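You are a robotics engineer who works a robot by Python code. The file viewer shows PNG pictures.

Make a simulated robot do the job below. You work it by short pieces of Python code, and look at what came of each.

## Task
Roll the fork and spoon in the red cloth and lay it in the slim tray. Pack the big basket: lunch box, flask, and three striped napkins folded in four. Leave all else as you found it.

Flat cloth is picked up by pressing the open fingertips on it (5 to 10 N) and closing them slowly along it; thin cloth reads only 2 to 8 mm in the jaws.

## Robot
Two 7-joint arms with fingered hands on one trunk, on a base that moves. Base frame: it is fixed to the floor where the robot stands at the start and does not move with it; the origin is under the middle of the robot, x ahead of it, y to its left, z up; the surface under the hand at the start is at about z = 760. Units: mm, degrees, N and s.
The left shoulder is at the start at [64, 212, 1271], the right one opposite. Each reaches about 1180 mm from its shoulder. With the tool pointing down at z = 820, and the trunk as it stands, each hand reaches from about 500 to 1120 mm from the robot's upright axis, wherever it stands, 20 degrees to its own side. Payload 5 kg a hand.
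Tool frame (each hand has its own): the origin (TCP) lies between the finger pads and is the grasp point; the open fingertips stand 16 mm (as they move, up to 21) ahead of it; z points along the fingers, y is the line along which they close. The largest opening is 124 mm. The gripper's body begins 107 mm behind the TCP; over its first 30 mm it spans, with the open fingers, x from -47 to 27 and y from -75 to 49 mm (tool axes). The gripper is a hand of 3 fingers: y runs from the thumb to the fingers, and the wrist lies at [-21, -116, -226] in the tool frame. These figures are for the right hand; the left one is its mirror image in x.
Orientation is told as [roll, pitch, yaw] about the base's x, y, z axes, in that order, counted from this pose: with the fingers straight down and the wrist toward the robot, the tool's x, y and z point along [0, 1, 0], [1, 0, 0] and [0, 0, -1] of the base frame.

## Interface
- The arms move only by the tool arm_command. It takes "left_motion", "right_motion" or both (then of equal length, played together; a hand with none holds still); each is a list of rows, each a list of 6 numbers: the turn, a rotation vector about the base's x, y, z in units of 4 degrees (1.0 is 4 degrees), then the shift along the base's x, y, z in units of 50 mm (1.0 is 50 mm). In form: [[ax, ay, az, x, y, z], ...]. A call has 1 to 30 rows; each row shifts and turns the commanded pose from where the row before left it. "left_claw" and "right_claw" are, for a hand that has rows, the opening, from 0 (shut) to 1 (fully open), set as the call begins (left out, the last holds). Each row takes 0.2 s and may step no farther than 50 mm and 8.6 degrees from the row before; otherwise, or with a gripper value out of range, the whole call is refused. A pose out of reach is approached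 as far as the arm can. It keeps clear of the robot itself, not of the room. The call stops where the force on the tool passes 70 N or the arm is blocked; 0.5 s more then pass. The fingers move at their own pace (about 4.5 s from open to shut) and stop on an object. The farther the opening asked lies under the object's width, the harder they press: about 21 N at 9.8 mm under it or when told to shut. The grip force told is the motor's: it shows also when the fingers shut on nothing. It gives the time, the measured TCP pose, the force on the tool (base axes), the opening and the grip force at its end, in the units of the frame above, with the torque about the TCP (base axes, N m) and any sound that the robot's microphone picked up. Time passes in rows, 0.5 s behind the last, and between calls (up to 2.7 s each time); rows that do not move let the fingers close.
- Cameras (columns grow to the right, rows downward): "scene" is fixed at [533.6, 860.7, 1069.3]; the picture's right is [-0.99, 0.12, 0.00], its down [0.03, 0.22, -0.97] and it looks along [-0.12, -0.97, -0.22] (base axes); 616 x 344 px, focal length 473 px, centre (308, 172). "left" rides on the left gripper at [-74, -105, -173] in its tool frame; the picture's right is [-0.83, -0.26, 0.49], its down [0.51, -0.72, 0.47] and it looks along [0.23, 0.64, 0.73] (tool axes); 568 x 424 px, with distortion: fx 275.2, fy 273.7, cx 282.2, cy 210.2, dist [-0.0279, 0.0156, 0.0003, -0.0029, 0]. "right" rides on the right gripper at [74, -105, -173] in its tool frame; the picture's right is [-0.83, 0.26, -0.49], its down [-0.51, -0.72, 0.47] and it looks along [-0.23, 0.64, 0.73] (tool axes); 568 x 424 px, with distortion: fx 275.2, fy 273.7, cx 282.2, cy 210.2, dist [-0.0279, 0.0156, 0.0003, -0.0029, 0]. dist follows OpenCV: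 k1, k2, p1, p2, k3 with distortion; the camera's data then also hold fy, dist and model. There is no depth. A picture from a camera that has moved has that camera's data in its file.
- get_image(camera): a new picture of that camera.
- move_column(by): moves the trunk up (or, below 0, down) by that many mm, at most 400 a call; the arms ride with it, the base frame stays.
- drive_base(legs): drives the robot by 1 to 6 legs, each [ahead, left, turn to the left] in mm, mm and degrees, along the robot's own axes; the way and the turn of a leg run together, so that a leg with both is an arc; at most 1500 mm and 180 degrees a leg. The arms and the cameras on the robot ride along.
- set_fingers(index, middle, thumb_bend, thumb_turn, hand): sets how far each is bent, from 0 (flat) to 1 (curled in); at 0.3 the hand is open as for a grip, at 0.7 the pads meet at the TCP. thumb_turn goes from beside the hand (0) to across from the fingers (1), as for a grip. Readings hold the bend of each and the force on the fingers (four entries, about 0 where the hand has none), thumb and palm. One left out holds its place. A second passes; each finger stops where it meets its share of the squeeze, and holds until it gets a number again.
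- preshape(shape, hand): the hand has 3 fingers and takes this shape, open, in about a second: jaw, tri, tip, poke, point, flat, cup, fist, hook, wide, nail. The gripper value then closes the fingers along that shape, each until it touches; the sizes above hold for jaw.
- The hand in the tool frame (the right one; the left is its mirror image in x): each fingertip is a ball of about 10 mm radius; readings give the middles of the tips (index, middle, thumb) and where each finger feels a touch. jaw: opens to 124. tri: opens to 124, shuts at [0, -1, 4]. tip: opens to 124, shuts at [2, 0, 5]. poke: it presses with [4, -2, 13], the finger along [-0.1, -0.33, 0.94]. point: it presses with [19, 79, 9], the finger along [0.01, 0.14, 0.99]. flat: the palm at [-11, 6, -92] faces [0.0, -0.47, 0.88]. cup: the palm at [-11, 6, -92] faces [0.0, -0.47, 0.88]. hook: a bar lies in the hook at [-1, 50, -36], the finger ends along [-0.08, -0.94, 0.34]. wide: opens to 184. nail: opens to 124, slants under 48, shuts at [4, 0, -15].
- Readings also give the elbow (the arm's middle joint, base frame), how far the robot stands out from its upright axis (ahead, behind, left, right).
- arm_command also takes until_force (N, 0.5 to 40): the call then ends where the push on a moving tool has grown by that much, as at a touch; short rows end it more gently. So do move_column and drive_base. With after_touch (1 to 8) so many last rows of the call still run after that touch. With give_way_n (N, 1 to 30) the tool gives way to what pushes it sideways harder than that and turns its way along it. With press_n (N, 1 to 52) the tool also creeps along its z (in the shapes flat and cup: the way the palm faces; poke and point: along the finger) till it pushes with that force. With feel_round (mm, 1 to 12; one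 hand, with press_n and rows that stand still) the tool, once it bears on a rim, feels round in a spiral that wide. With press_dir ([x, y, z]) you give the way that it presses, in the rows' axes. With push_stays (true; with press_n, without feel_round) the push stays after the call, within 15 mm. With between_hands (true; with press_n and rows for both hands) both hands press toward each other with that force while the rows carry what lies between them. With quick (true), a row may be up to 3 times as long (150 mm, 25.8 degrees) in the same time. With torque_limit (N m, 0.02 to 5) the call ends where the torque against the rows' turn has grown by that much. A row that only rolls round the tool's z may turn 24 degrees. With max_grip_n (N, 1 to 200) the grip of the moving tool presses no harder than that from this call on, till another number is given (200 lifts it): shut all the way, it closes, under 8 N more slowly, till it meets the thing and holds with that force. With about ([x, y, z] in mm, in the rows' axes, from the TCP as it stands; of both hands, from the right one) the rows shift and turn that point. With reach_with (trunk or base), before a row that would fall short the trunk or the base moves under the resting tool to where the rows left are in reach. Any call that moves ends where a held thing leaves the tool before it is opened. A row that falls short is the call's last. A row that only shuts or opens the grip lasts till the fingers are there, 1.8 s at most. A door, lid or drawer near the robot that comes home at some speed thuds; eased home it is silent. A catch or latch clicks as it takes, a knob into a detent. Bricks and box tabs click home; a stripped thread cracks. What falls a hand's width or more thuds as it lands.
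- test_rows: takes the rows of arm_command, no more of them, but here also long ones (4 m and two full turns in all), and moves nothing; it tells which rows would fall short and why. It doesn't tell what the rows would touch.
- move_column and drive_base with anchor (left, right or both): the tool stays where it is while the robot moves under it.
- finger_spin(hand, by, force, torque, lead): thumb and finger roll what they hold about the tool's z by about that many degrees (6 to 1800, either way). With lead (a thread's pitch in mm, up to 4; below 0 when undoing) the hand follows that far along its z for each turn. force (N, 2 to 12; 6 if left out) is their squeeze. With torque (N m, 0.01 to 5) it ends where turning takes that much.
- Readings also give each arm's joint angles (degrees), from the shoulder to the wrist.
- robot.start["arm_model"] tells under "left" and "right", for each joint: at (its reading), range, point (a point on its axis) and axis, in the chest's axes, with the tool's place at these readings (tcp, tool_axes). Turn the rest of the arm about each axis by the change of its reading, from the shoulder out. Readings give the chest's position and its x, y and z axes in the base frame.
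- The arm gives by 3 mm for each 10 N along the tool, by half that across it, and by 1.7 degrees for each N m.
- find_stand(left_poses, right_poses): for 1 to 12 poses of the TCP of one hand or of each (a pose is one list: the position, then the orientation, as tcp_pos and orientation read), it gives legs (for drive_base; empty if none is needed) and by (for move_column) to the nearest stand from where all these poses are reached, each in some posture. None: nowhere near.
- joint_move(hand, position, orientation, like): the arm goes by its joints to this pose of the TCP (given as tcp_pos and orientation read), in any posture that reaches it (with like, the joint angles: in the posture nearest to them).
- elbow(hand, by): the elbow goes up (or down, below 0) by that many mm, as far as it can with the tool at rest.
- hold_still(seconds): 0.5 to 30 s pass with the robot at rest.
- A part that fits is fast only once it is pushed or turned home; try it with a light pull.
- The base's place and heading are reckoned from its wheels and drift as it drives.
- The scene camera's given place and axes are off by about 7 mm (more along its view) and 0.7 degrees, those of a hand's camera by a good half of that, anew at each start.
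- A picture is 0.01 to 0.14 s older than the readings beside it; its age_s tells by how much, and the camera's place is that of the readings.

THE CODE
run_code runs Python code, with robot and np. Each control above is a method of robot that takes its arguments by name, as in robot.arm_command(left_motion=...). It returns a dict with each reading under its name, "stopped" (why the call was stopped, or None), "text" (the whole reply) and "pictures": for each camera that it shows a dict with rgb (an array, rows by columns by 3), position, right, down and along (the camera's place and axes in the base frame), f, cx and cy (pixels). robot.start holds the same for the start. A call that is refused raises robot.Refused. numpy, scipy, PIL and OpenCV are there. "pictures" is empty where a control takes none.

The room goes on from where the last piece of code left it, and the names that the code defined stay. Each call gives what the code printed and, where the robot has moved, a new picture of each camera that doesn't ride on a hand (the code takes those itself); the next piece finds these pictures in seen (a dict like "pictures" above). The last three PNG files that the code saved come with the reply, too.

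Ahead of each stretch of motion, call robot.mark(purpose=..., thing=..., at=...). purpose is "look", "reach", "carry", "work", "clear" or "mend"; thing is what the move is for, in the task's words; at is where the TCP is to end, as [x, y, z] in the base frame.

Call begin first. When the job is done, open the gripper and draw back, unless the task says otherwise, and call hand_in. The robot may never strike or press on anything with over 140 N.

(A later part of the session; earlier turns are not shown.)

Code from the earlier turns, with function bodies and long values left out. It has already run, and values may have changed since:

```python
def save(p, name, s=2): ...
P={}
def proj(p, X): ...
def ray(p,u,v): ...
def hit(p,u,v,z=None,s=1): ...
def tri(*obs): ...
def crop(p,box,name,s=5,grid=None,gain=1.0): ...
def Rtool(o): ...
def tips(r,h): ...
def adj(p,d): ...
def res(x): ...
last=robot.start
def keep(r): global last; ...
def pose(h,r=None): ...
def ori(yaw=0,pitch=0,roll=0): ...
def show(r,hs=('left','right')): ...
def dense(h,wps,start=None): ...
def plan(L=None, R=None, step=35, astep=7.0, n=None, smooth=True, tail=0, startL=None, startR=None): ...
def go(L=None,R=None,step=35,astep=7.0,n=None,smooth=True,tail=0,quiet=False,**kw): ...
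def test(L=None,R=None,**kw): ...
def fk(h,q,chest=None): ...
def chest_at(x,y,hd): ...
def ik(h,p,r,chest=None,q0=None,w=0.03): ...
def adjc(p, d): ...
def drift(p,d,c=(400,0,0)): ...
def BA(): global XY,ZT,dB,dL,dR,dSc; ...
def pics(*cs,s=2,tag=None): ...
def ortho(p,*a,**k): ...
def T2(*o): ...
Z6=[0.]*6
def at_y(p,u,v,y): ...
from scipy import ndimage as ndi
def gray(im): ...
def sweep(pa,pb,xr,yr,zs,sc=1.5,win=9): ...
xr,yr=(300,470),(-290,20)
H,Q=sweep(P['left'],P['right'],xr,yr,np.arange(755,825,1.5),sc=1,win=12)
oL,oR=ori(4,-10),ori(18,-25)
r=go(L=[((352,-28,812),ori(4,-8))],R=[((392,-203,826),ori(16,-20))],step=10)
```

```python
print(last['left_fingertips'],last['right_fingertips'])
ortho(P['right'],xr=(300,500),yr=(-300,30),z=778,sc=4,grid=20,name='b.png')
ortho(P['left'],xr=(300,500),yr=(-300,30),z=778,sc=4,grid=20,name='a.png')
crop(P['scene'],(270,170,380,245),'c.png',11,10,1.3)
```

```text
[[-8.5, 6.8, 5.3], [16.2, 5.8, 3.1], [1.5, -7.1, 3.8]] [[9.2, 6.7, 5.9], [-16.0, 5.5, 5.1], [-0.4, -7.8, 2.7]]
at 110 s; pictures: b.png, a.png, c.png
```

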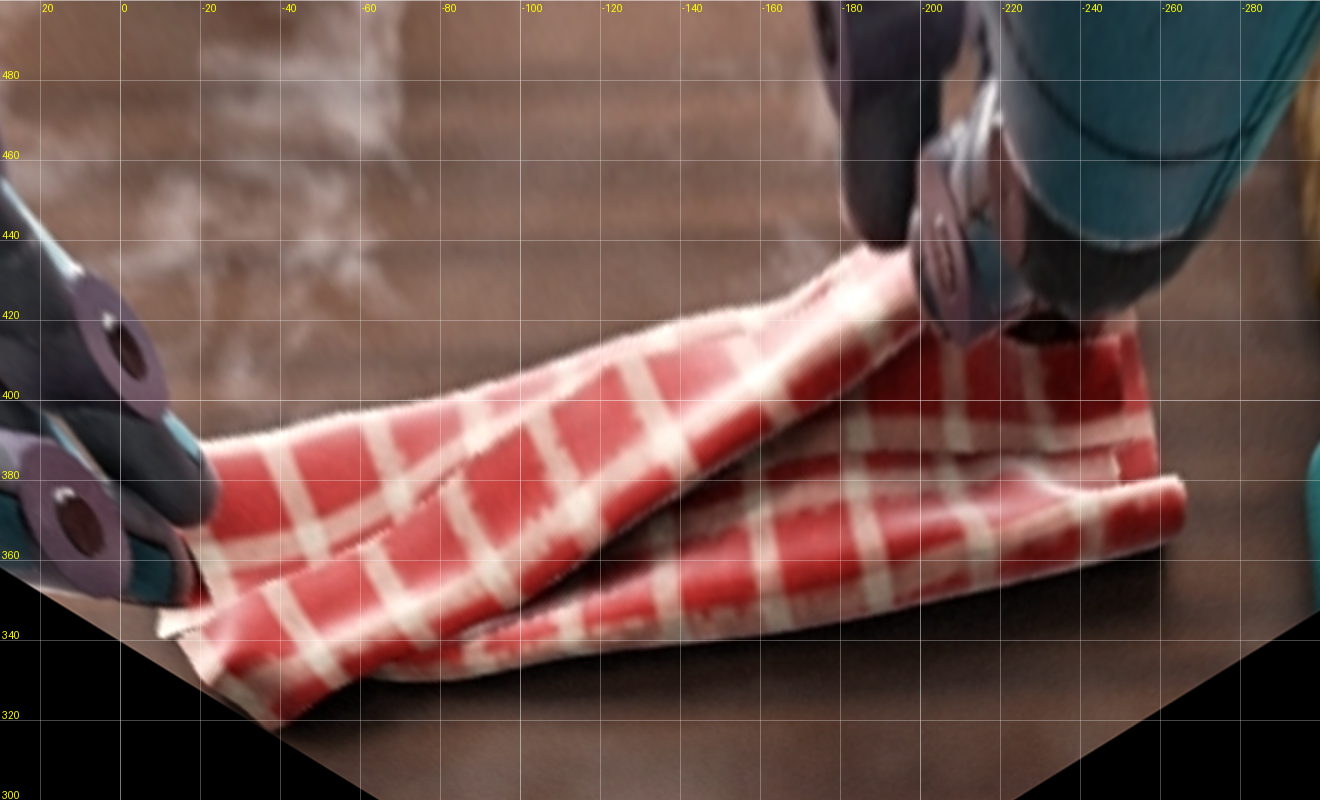

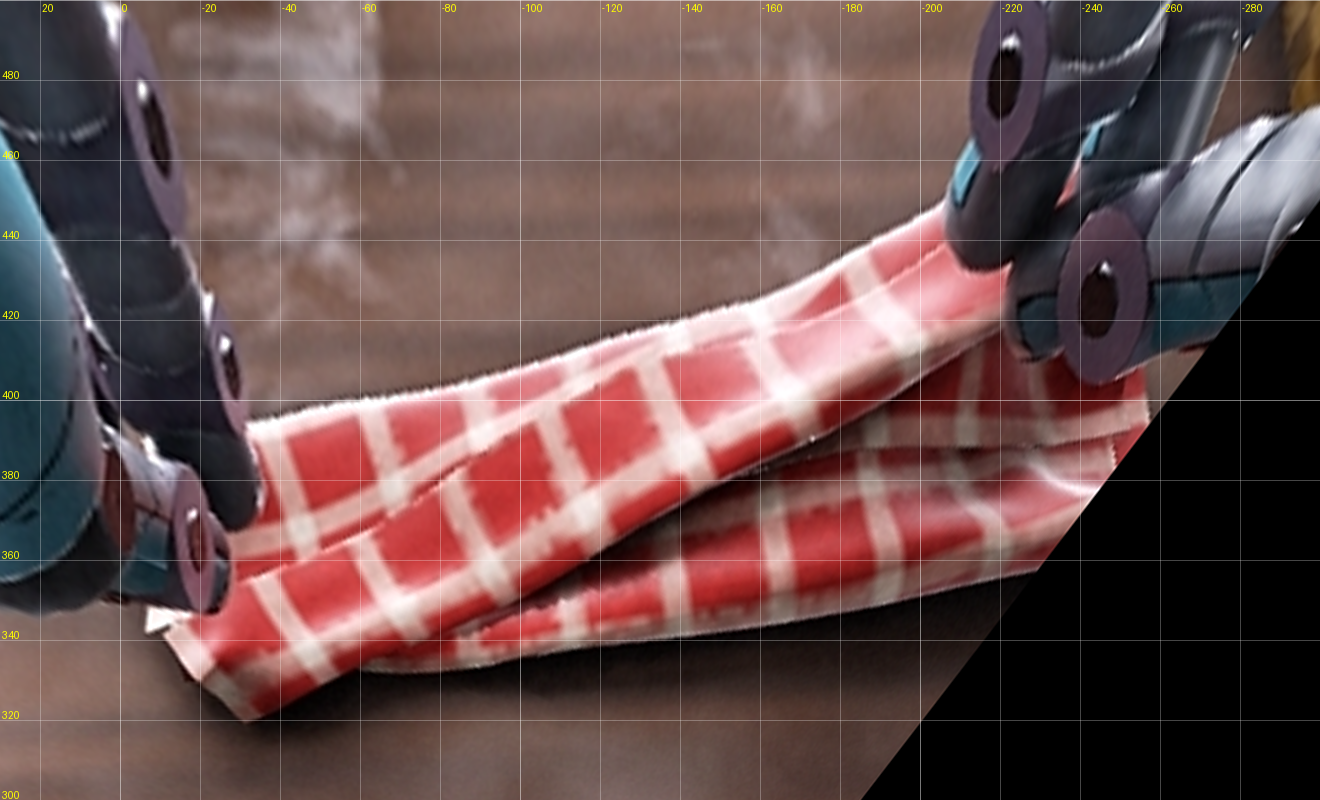

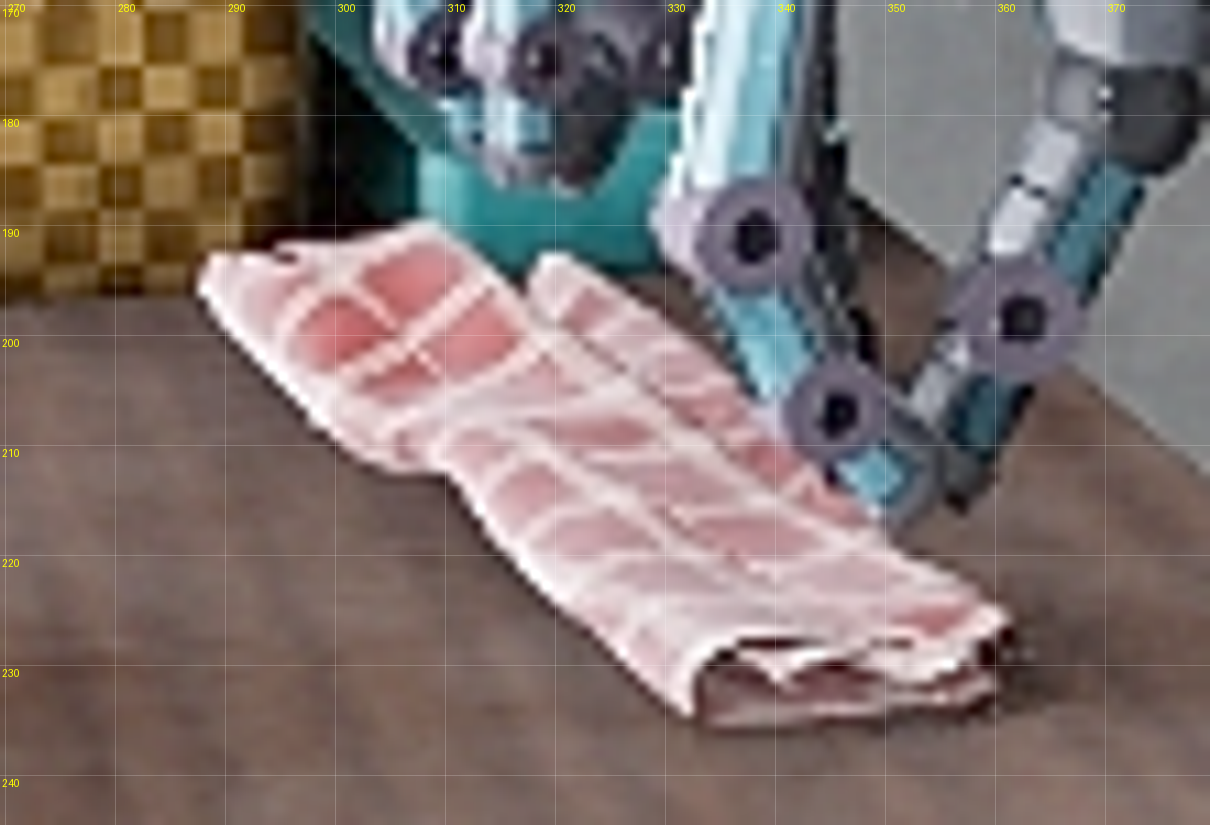

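```python
robot.mark(purpose='mend',thing='red cloth',at=[342,-32,786])
r=go(L=[((342,-31,800),ori(4,0))],R=[((420,-258,835),ori(6,-3))],step=16)
pics('left','right','scene',s=0)
ortho(P['right'],xr=(300,520),yr=(-300,30),z=778,sc=4,grid=20,name='b.png')
ortho(P['left'],xr=(300,520),yr=(-300,30),z=778,sc=4,grid=20,name='a.png')
crop(P['scene'],(270,170,380,245),'c.png',11,10,1.3)
```

```text
t 111.1 stopped: None base [-282.6, -84.6, 4.5]
  left [342.1, -30.1, 799.6] [-0.1, 0.1, 3.9] F [0.1, -0.1, -0.3] w 0.0 grip 2.7 ff [0.0, 0.0, 0.1, 0.0, 0.0, 0.0] 
     q [45.1, 18.4, -41.5, 116.5, 2.8, -92.1, 44.3] elb [-61.1, 272.9, 849.9]
  right [420.2, -258.5, 834.0] [0.4, -2.9, 5.8] F [-0.2, -0.6, -1.0] w 0.0 grip 2.9 ff [0.1, 0.0, 0.0, 0.1, 0.1, 0.0] 
     q [37.9, 25.9, -13.8, 116.3, 17.0, -83.1, 22.0] elb [-55.1, -482.0, 858.2]
at 111 s; pictures: scene, b.png, a.png, c.png
```

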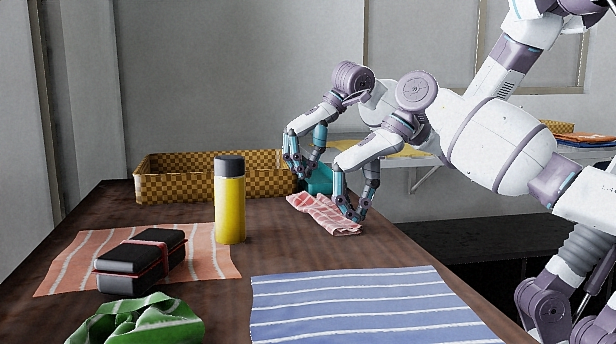

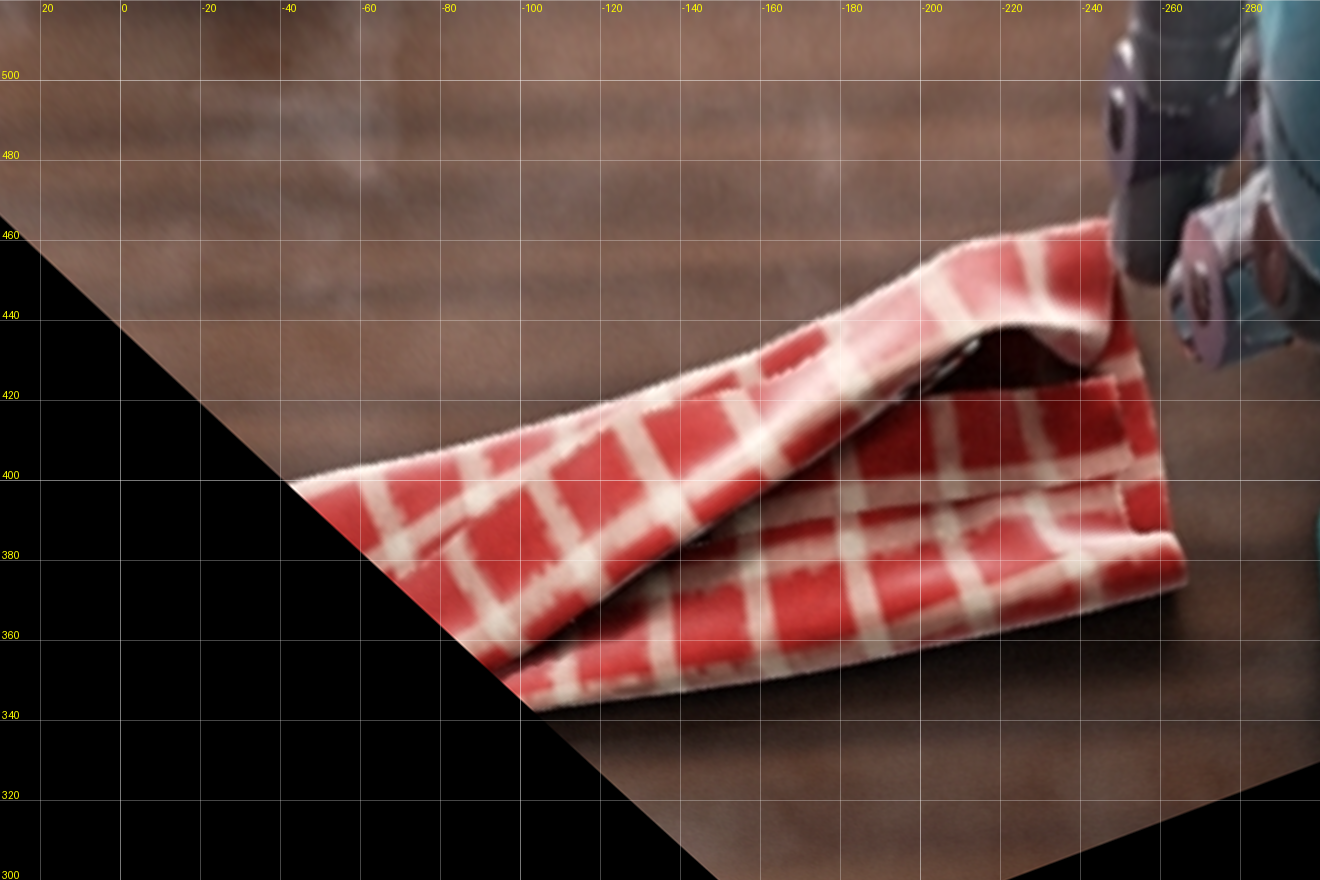

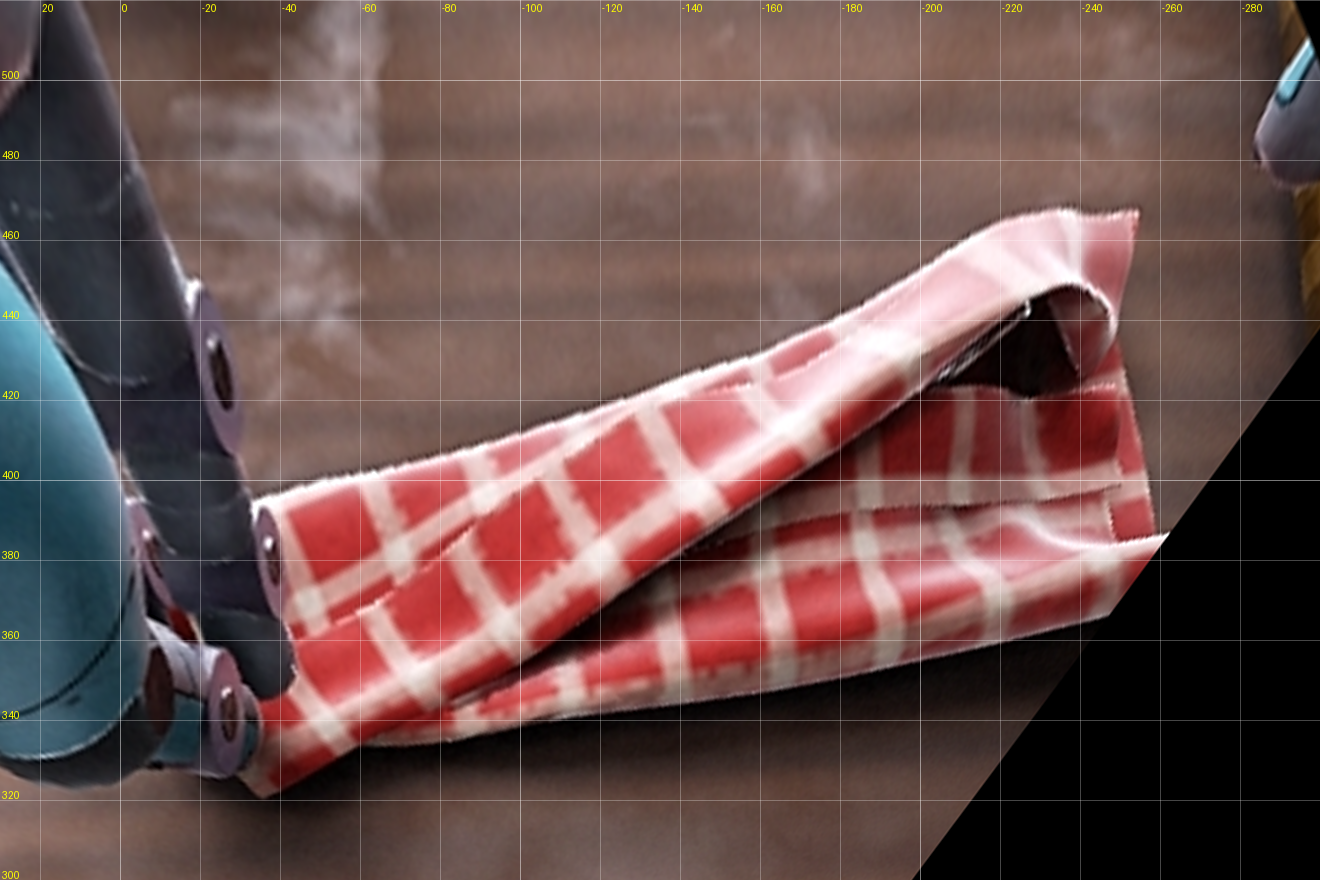

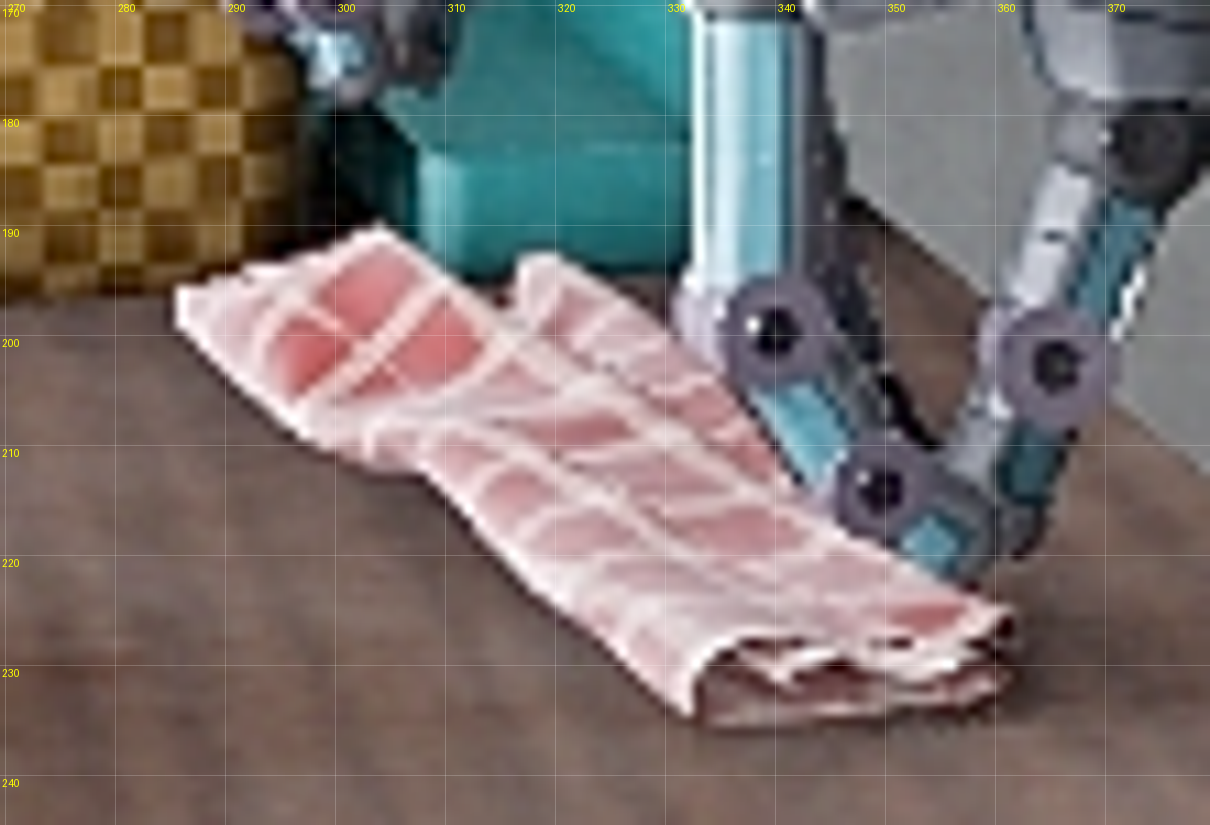

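```python
r=go(L=[((343,-31,799),ori(4,0)),((344,-32,786),ori(4,0))],R=[((455,-246,815),ori(6,0)),((457,-243,783),ori(6,0))],step=[16,11])
m=plan(L=[(394,-29,last['left_tcp_pos'][2])],R=[(482,-242,last['right_tcp_pos'][2])],n=6)
for k in m: m[k]=[Z6]*3+m[k]
r=keep(robot.arm_command(**m,press_n=2.5)); show(r)
pics('left','right','scene',s=0)
ortho(P['right'],xr=(300,560),yr=(-300,30),z=772,sc=3,grid=20,name='b.png')
ortho(P['left'],xr=(300,560),yr=(-300,30),z=772,sc=3,grid=20,name='a.png')
crop(P['scene'],(260,170,380,245),'c.png',10,10,1.3)
```

```text
t 113.2 stopped: None base [-282.7, -84.6, 4.5]
  left [342.9, -32.7, 786.7] [-0.1, 0.0, 3.9] F [-0.1, -0.1, 0.0] w 0.0 grip 20.9 ff [0.0, 0.1, 0.0, 0.1, 0.1, 0.1] 
     q [44.5, 18.2, -41.9, 115.3, 2.1, -90.5, 44.5] elb [-66.1, 271.0, 846.9]
  right [456.9, -242.6, 783.2] [-0.3, -0.1, 5.8] F [-0.3, -0.6, -0.4] w 0.0 grip 21.6 ff [0.0, 0.0, 0.0, 0.1, 0.0, 0.1] 
     q [41.1, 23.1, -17.0, 106.4, 15.2, -79.5, 20.7] elb [-31.0, -456.9, 856.1]
t 115.4 stopped: None base [-282.6, -84.6, 4.5]
  left [394.4, -28.6, 781.4] [0.0, 0.1, 3.8] F [-1.2, -0.5, 2.6] w 0.0 grip 20.9 ff [0.0, 0.0, 0.1, 0.1, 0.0, 0.0] 
     q [48.1, 16.3, -40.5, 108.1, 3.8, -87.2, 42.3] elb [-36.9, 258.8, 857.0]
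  right [481.2, -242.0, 777.8] [-0.3, -0.1, 5.8] F [-1.3, -0.7, 1.8] w 0.0 grip 21.4 ff [0.1, 0.1, 0.0, 0.1, 0.0, 0.0] 
     q [43.5, 22.2, -17.4, 102.2, 15.3, -78.0, 19.7] elb [-14.1, -448.1, 861.0]
at 115 s; pictures: scene, b.png, a.png, c.png
```

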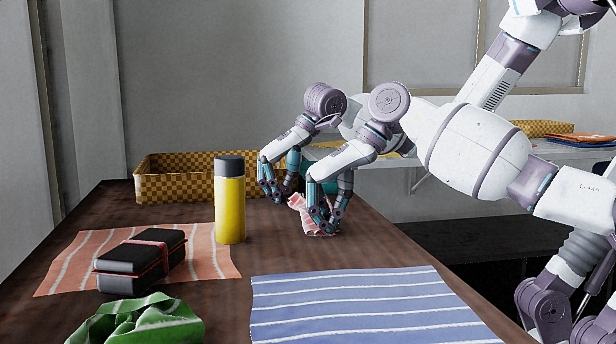

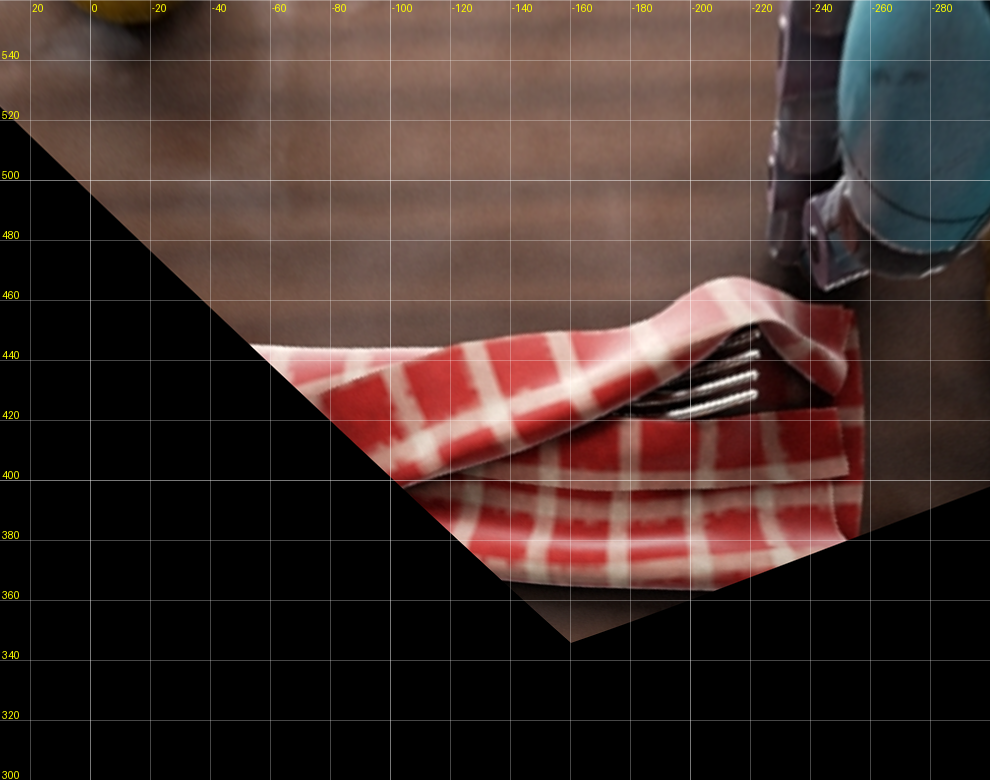

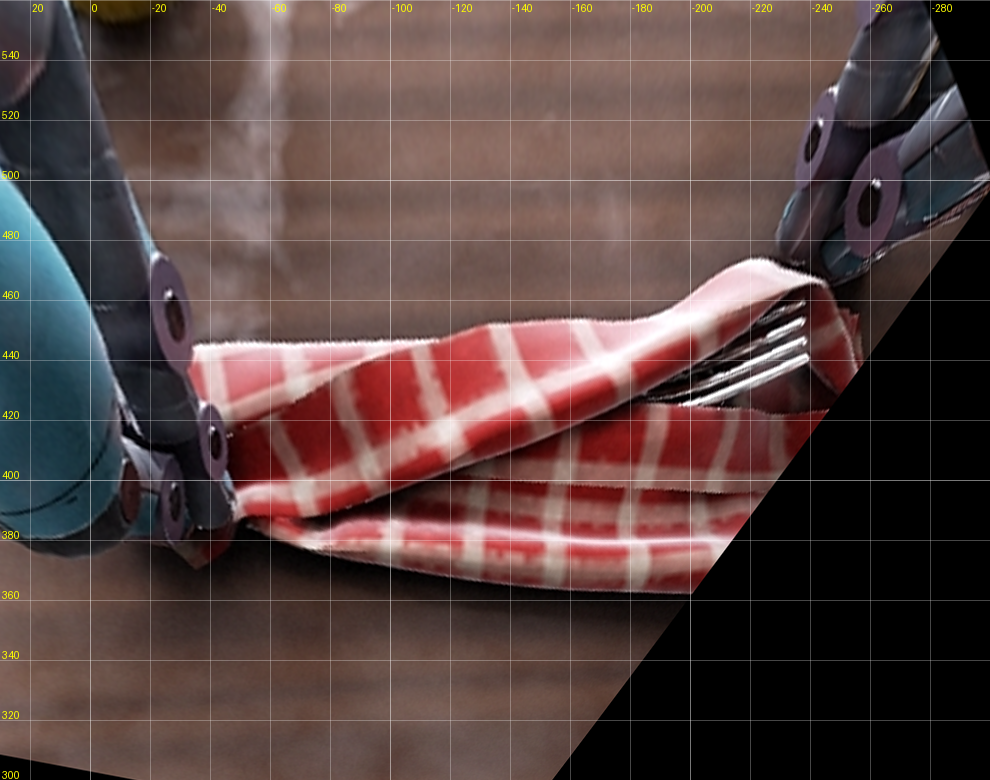

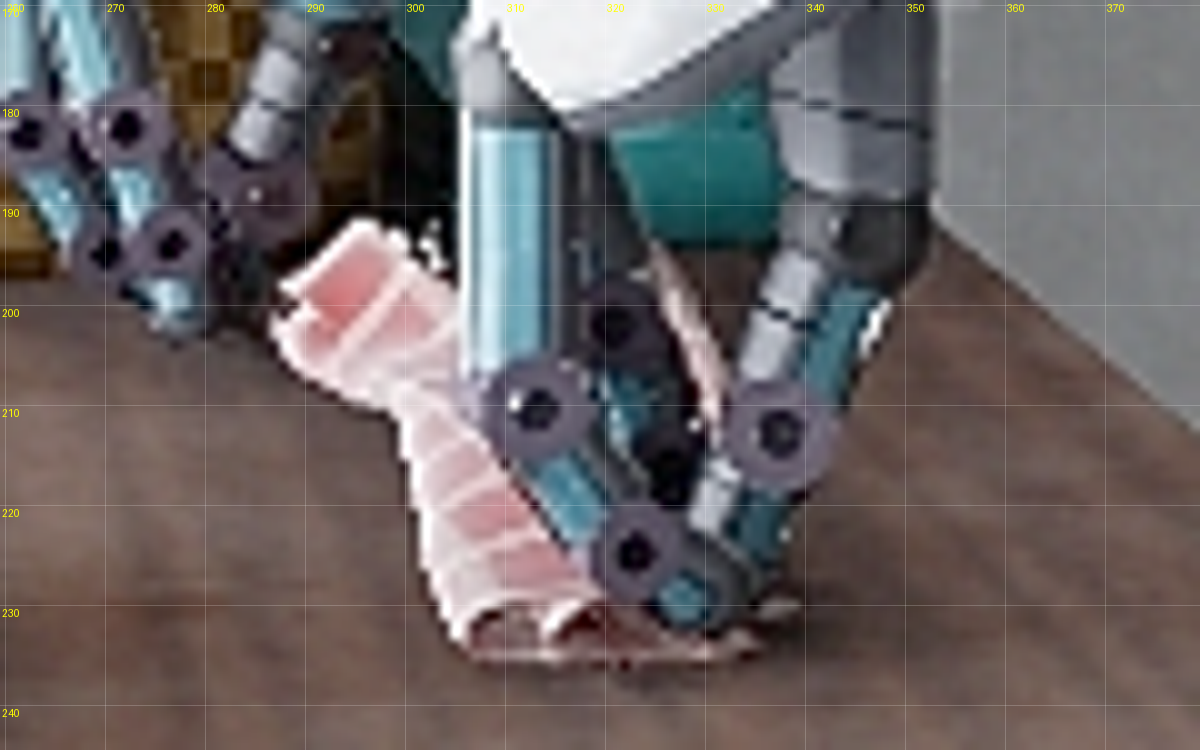

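```python
robot.mark(purpose='mend',thing='red cloth',at=[431,-243,780])
r=go(L=[((392,-28,815),ori(4,0)),((350,-5,838),ori(0,0))],R=[((480,-246,815),ori(3,0)),((431,-246,822),ori(-3,0))],step=16,right_claw=0.15)
pics('left','right','scene',s=0)
ortho(P['right'],xr=(330,520),yr=(-300,30),z=772,sc=4,grid=20,name='b.png')
ortho(P['left'],xr=(330,520),yr=(-300,30),z=772,sc=4,grid=20,name='a.png')
crop(P['left'],(380,20,568,170),'c.png',7,20,1.2)
```

```text
t 117.2 stopped: None base [-282.6, -84.6, 4.5]
  left [350.1, -5.3, 836.6] [-0.1, -0.1, 0.4] F [-0.4, -0.1, -0.4] w 0.0 grip 2.4 ff [0.1, 0.0, 0.1, 0.1, 0.1, 0.0] 
     q [47.1, 20.5, -38.2, 119.0, 8.5, -93.3, 39.7] elb [-49.0, 292.0, 862.1]
  right [431.6, -246.2, 820.1] [-0.2, 0.3, -2.9] F [-0.3, 0.1, -0.9] w 17.7 grip 0.0 ff [0.1, 0.1, 0.1, 0.0, 0.0, 0.0] 
     q [40.4, 21.7, -15.8, 112.9, 9.6, -88.5, 28.2] elb [-36.0, -447.1, 851.1]
at 117 s; pictures: scene, b.png, a.png, c.png
```

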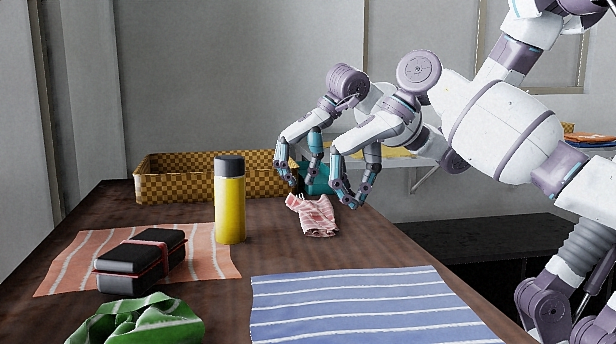

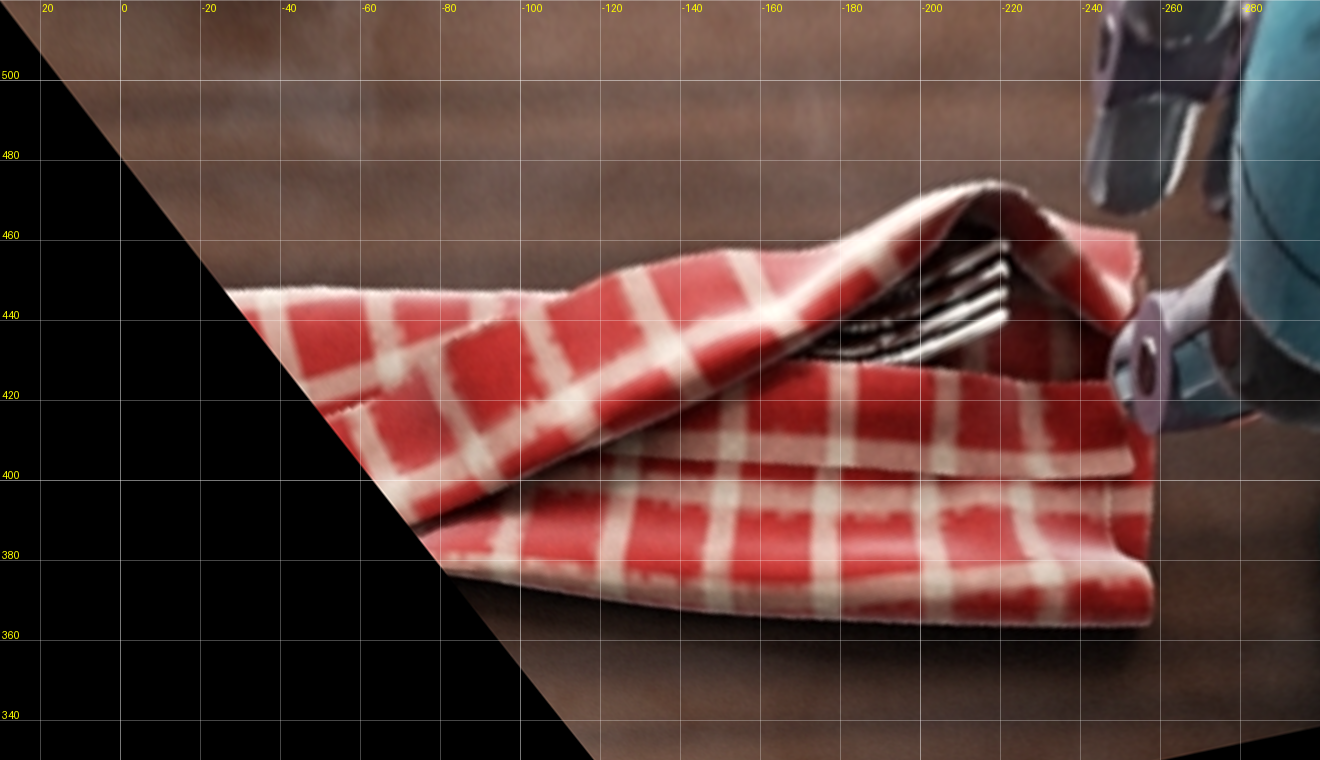

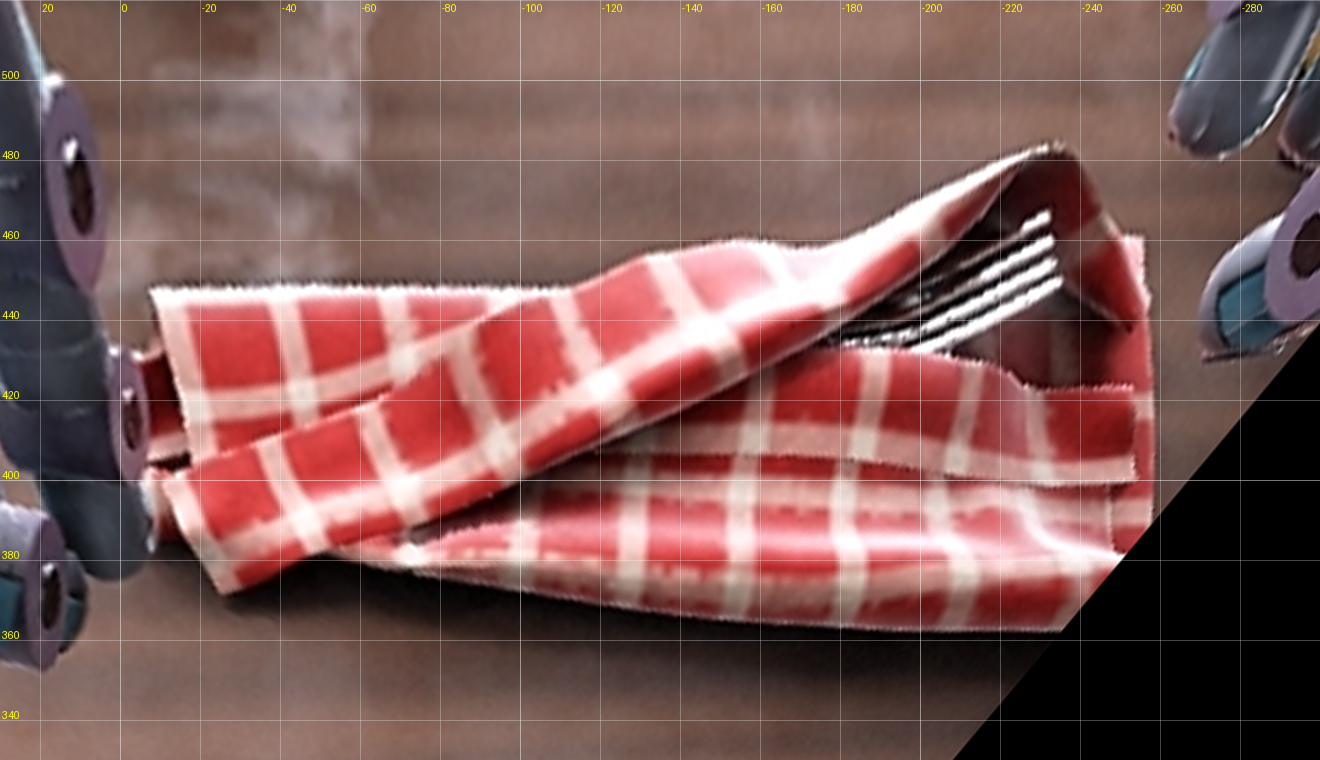

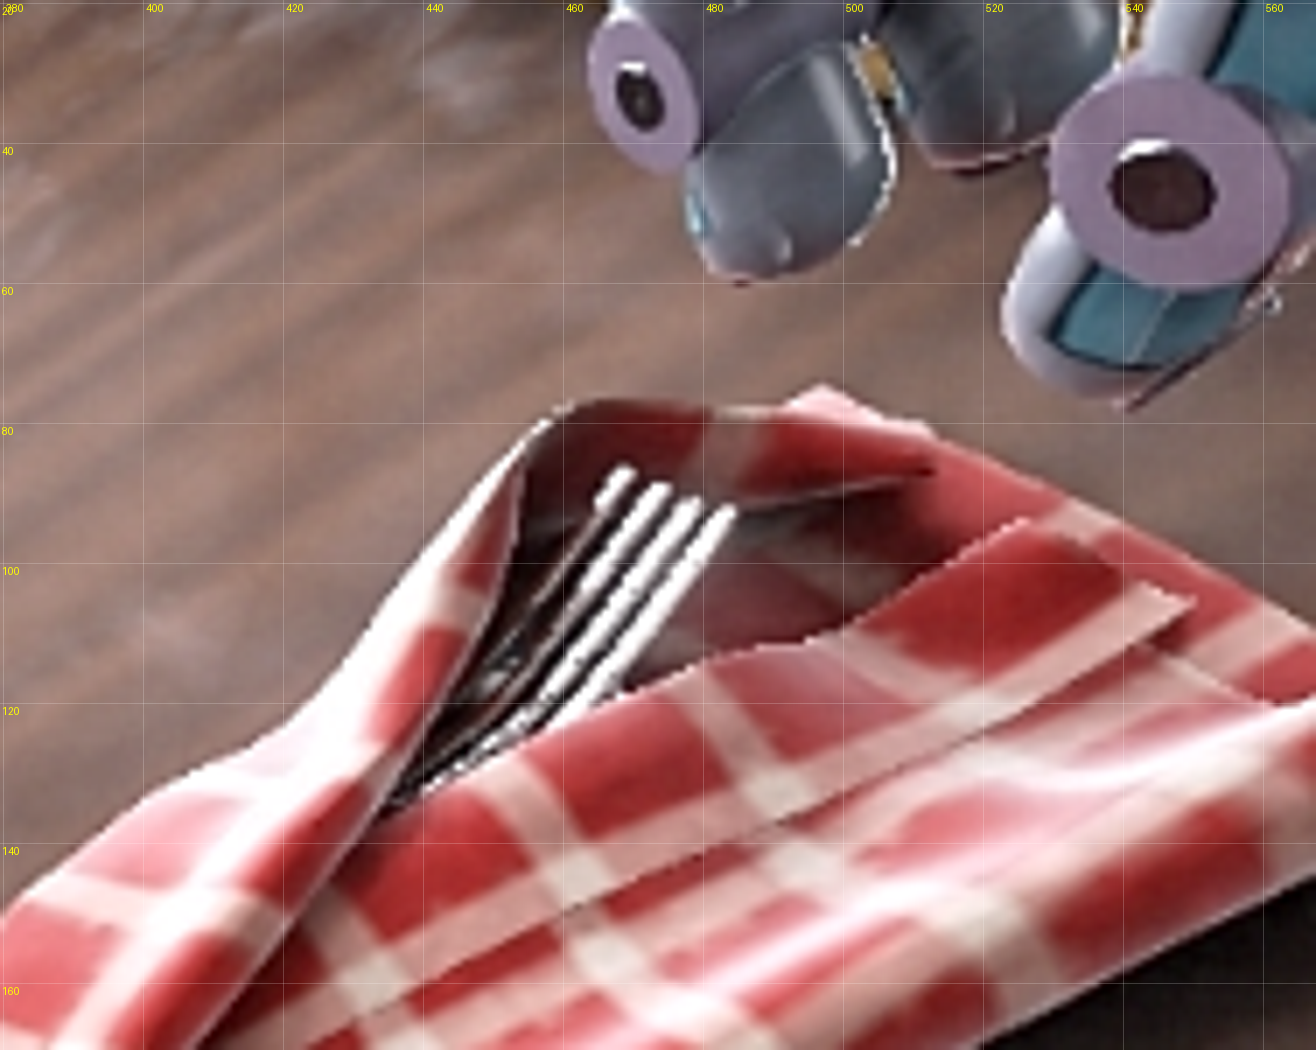

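```python
oS=ori(-3,0,-3)
r=go(R=[((427.5,-246,781),oS)],step=11,quiet=True)
r=keep(robot.arm_command(right_motion=[Z6]*3,press_n=6)); show(r,['right']); print(r['right_ft_torque'])
r=keep(robot.arm_command(right_motion=[[0,0,0,-53/18/50,0,0]]*18,right_claw=1.0,press_n=6)); show(r,['right'])
pics('left','right','scene',s=2)
ortho(P['left'],xr=(260,540),yr=(-300,30),z=766,sc=3,grid=20,name='scene.png')
```

```text
t 119.5 stopped: None base [-282.7, -84.6, 4.5]
  right [428.3, -245.8, 777.6] [-2.6, -0.3, -2.9] F [0.0, 0.5, 6.7] w 20.8 grip 0.0 ff [0.1, 0.0, 0.0, 0.1, 0.1, 0.0] 
     q [38.0, 21.5, -17.7, 110.4, 5.7, -84.2, 28.5] elb [-52.9, -446.0, 843.8]
[0.04, -0.16, 0.02]
t 123.6 stopped: None base [-282.7, -84.6, 4.5]
  right [376.4, -245.7, 774.9] [-2.8, -0.8, -2.8] F [2.1, -0.9, 7.8] w 110.5 grip 0.1 ff [0.0, 4.8, 0.0, 0.1, 0.0, 0.1] 
     q [32.1, 22.6, -17.4, 117.6, 3.9, -85.2, 30.0] elb [-97.9, -458.1, 835.1]
at 125 s; pictures: scene, left.png, right.png, scene.png
```

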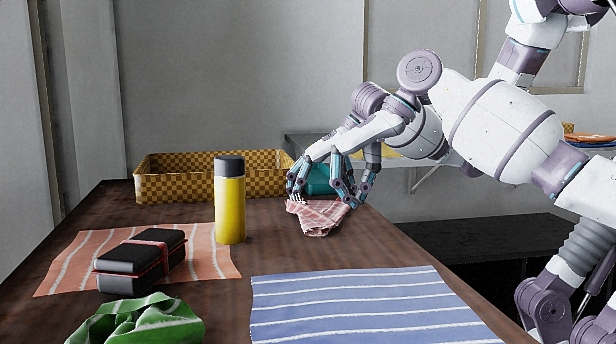

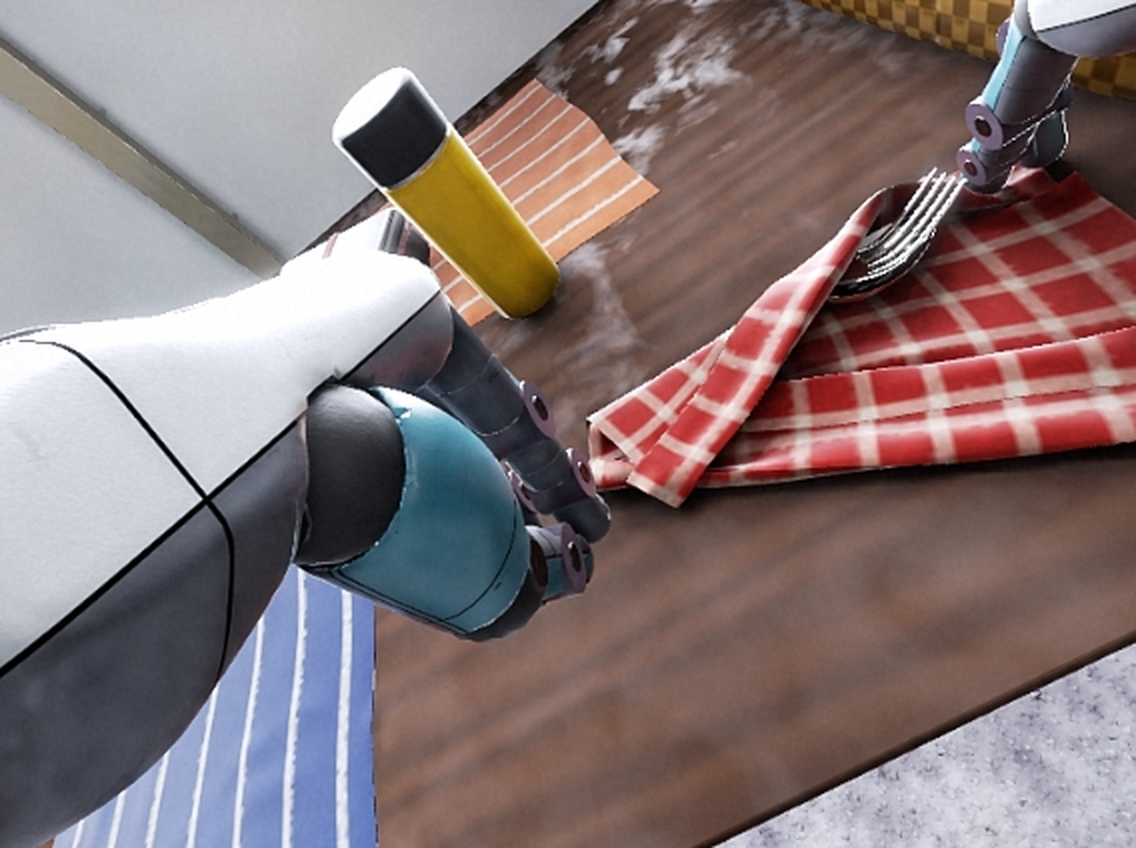

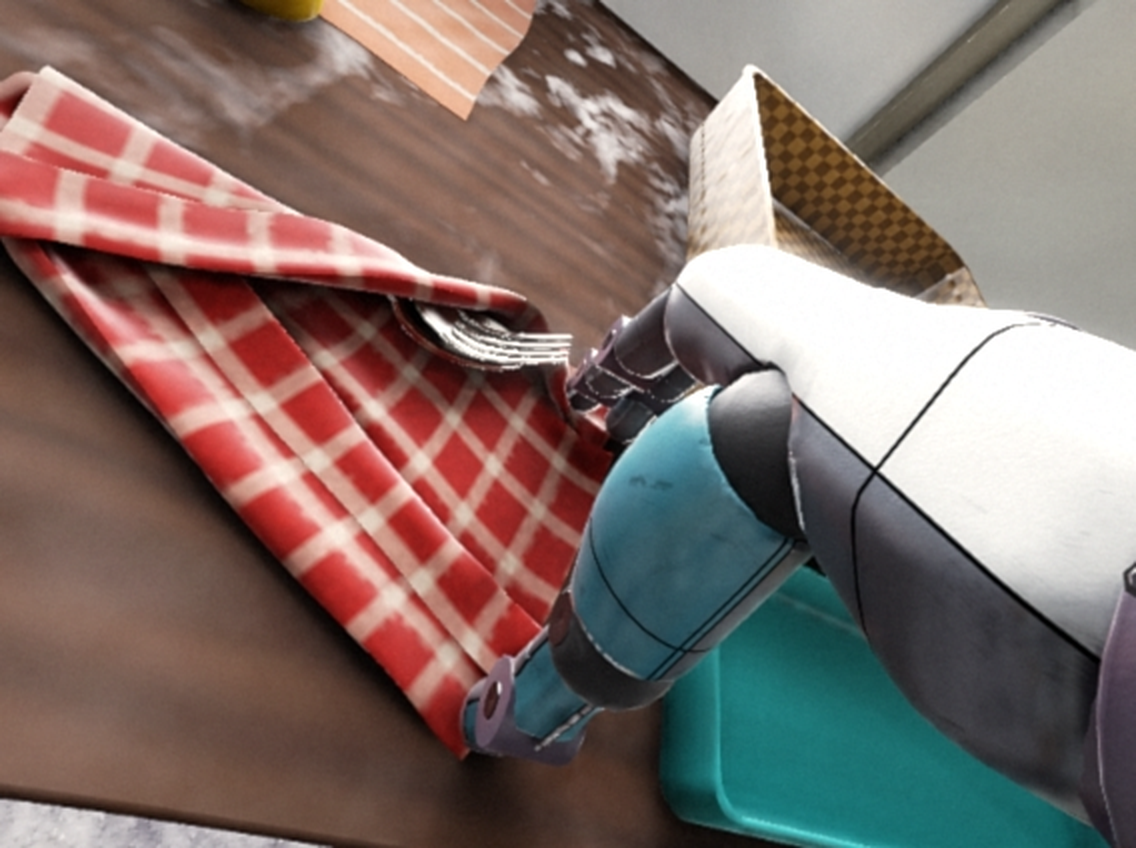

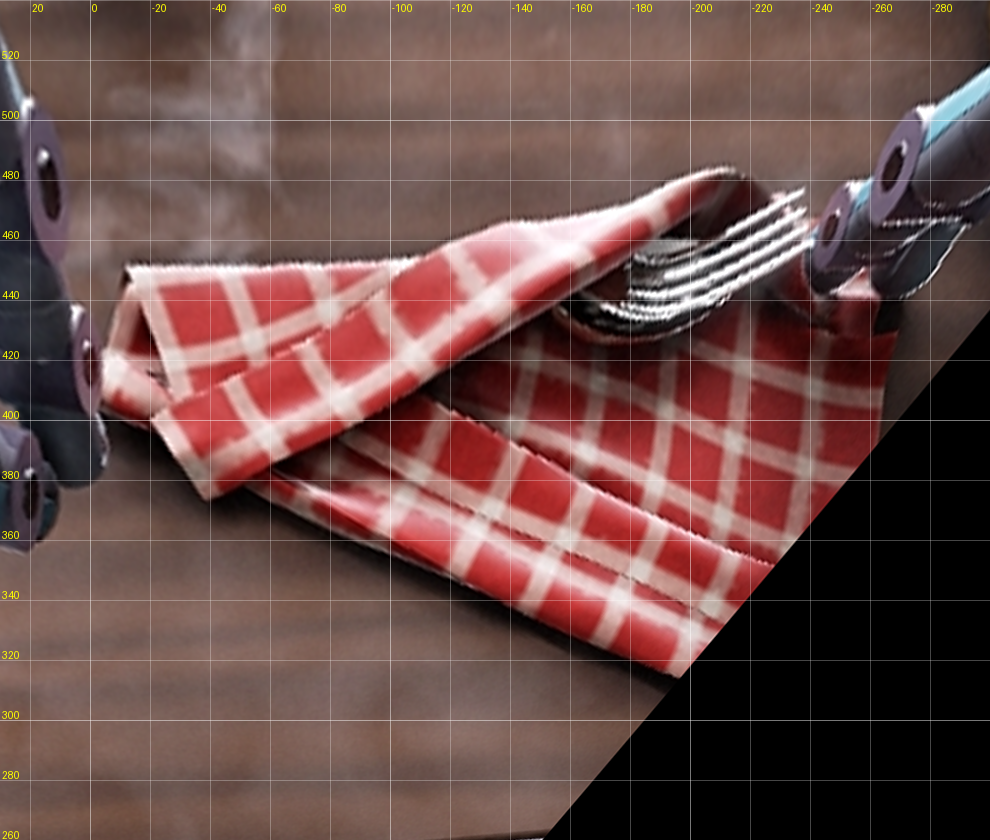

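```python
robot.mark(purpose='mend',thing='red cloth',at=[320,-232,778])
r=go(R=[((375,-246,800),ori(-3)),((330,-245,825),ori(-8))],step=[9,9],right_claw=0.34)
pics('left','right','scene',s=0)
ortho(P['right'],xr=(250,520),yr=(-300,30),z=768,sc=3,grid=20,name='b.png')
ortho(P['left'],xr=(250,520),yr=(-300,30),z=768,sc=3,grid=20,name='a.png')
crop(P['scene'],(270,170,380,245),'c.png',11,10,1.3)
```

```text
t 127.3 stopped: None base [-282.7, -84.6, 4.5]
  right [328.3, -246.4, 822.6] [-0.2, 0.4, -8.1] F [-0.5, -0.6, -0.3] w 43.2 grip 0.1 ff [0.1, 0.0, 0.2, 0.0, 0.1, 0.0] 
     q [29.9, 21.6, -14.8, 126.9, 3.4, -94.8, 34.0] elb [-113.9, -452.9, 829.1]
at 127 s; pictures: scene, b.png, a.png, c.png
```

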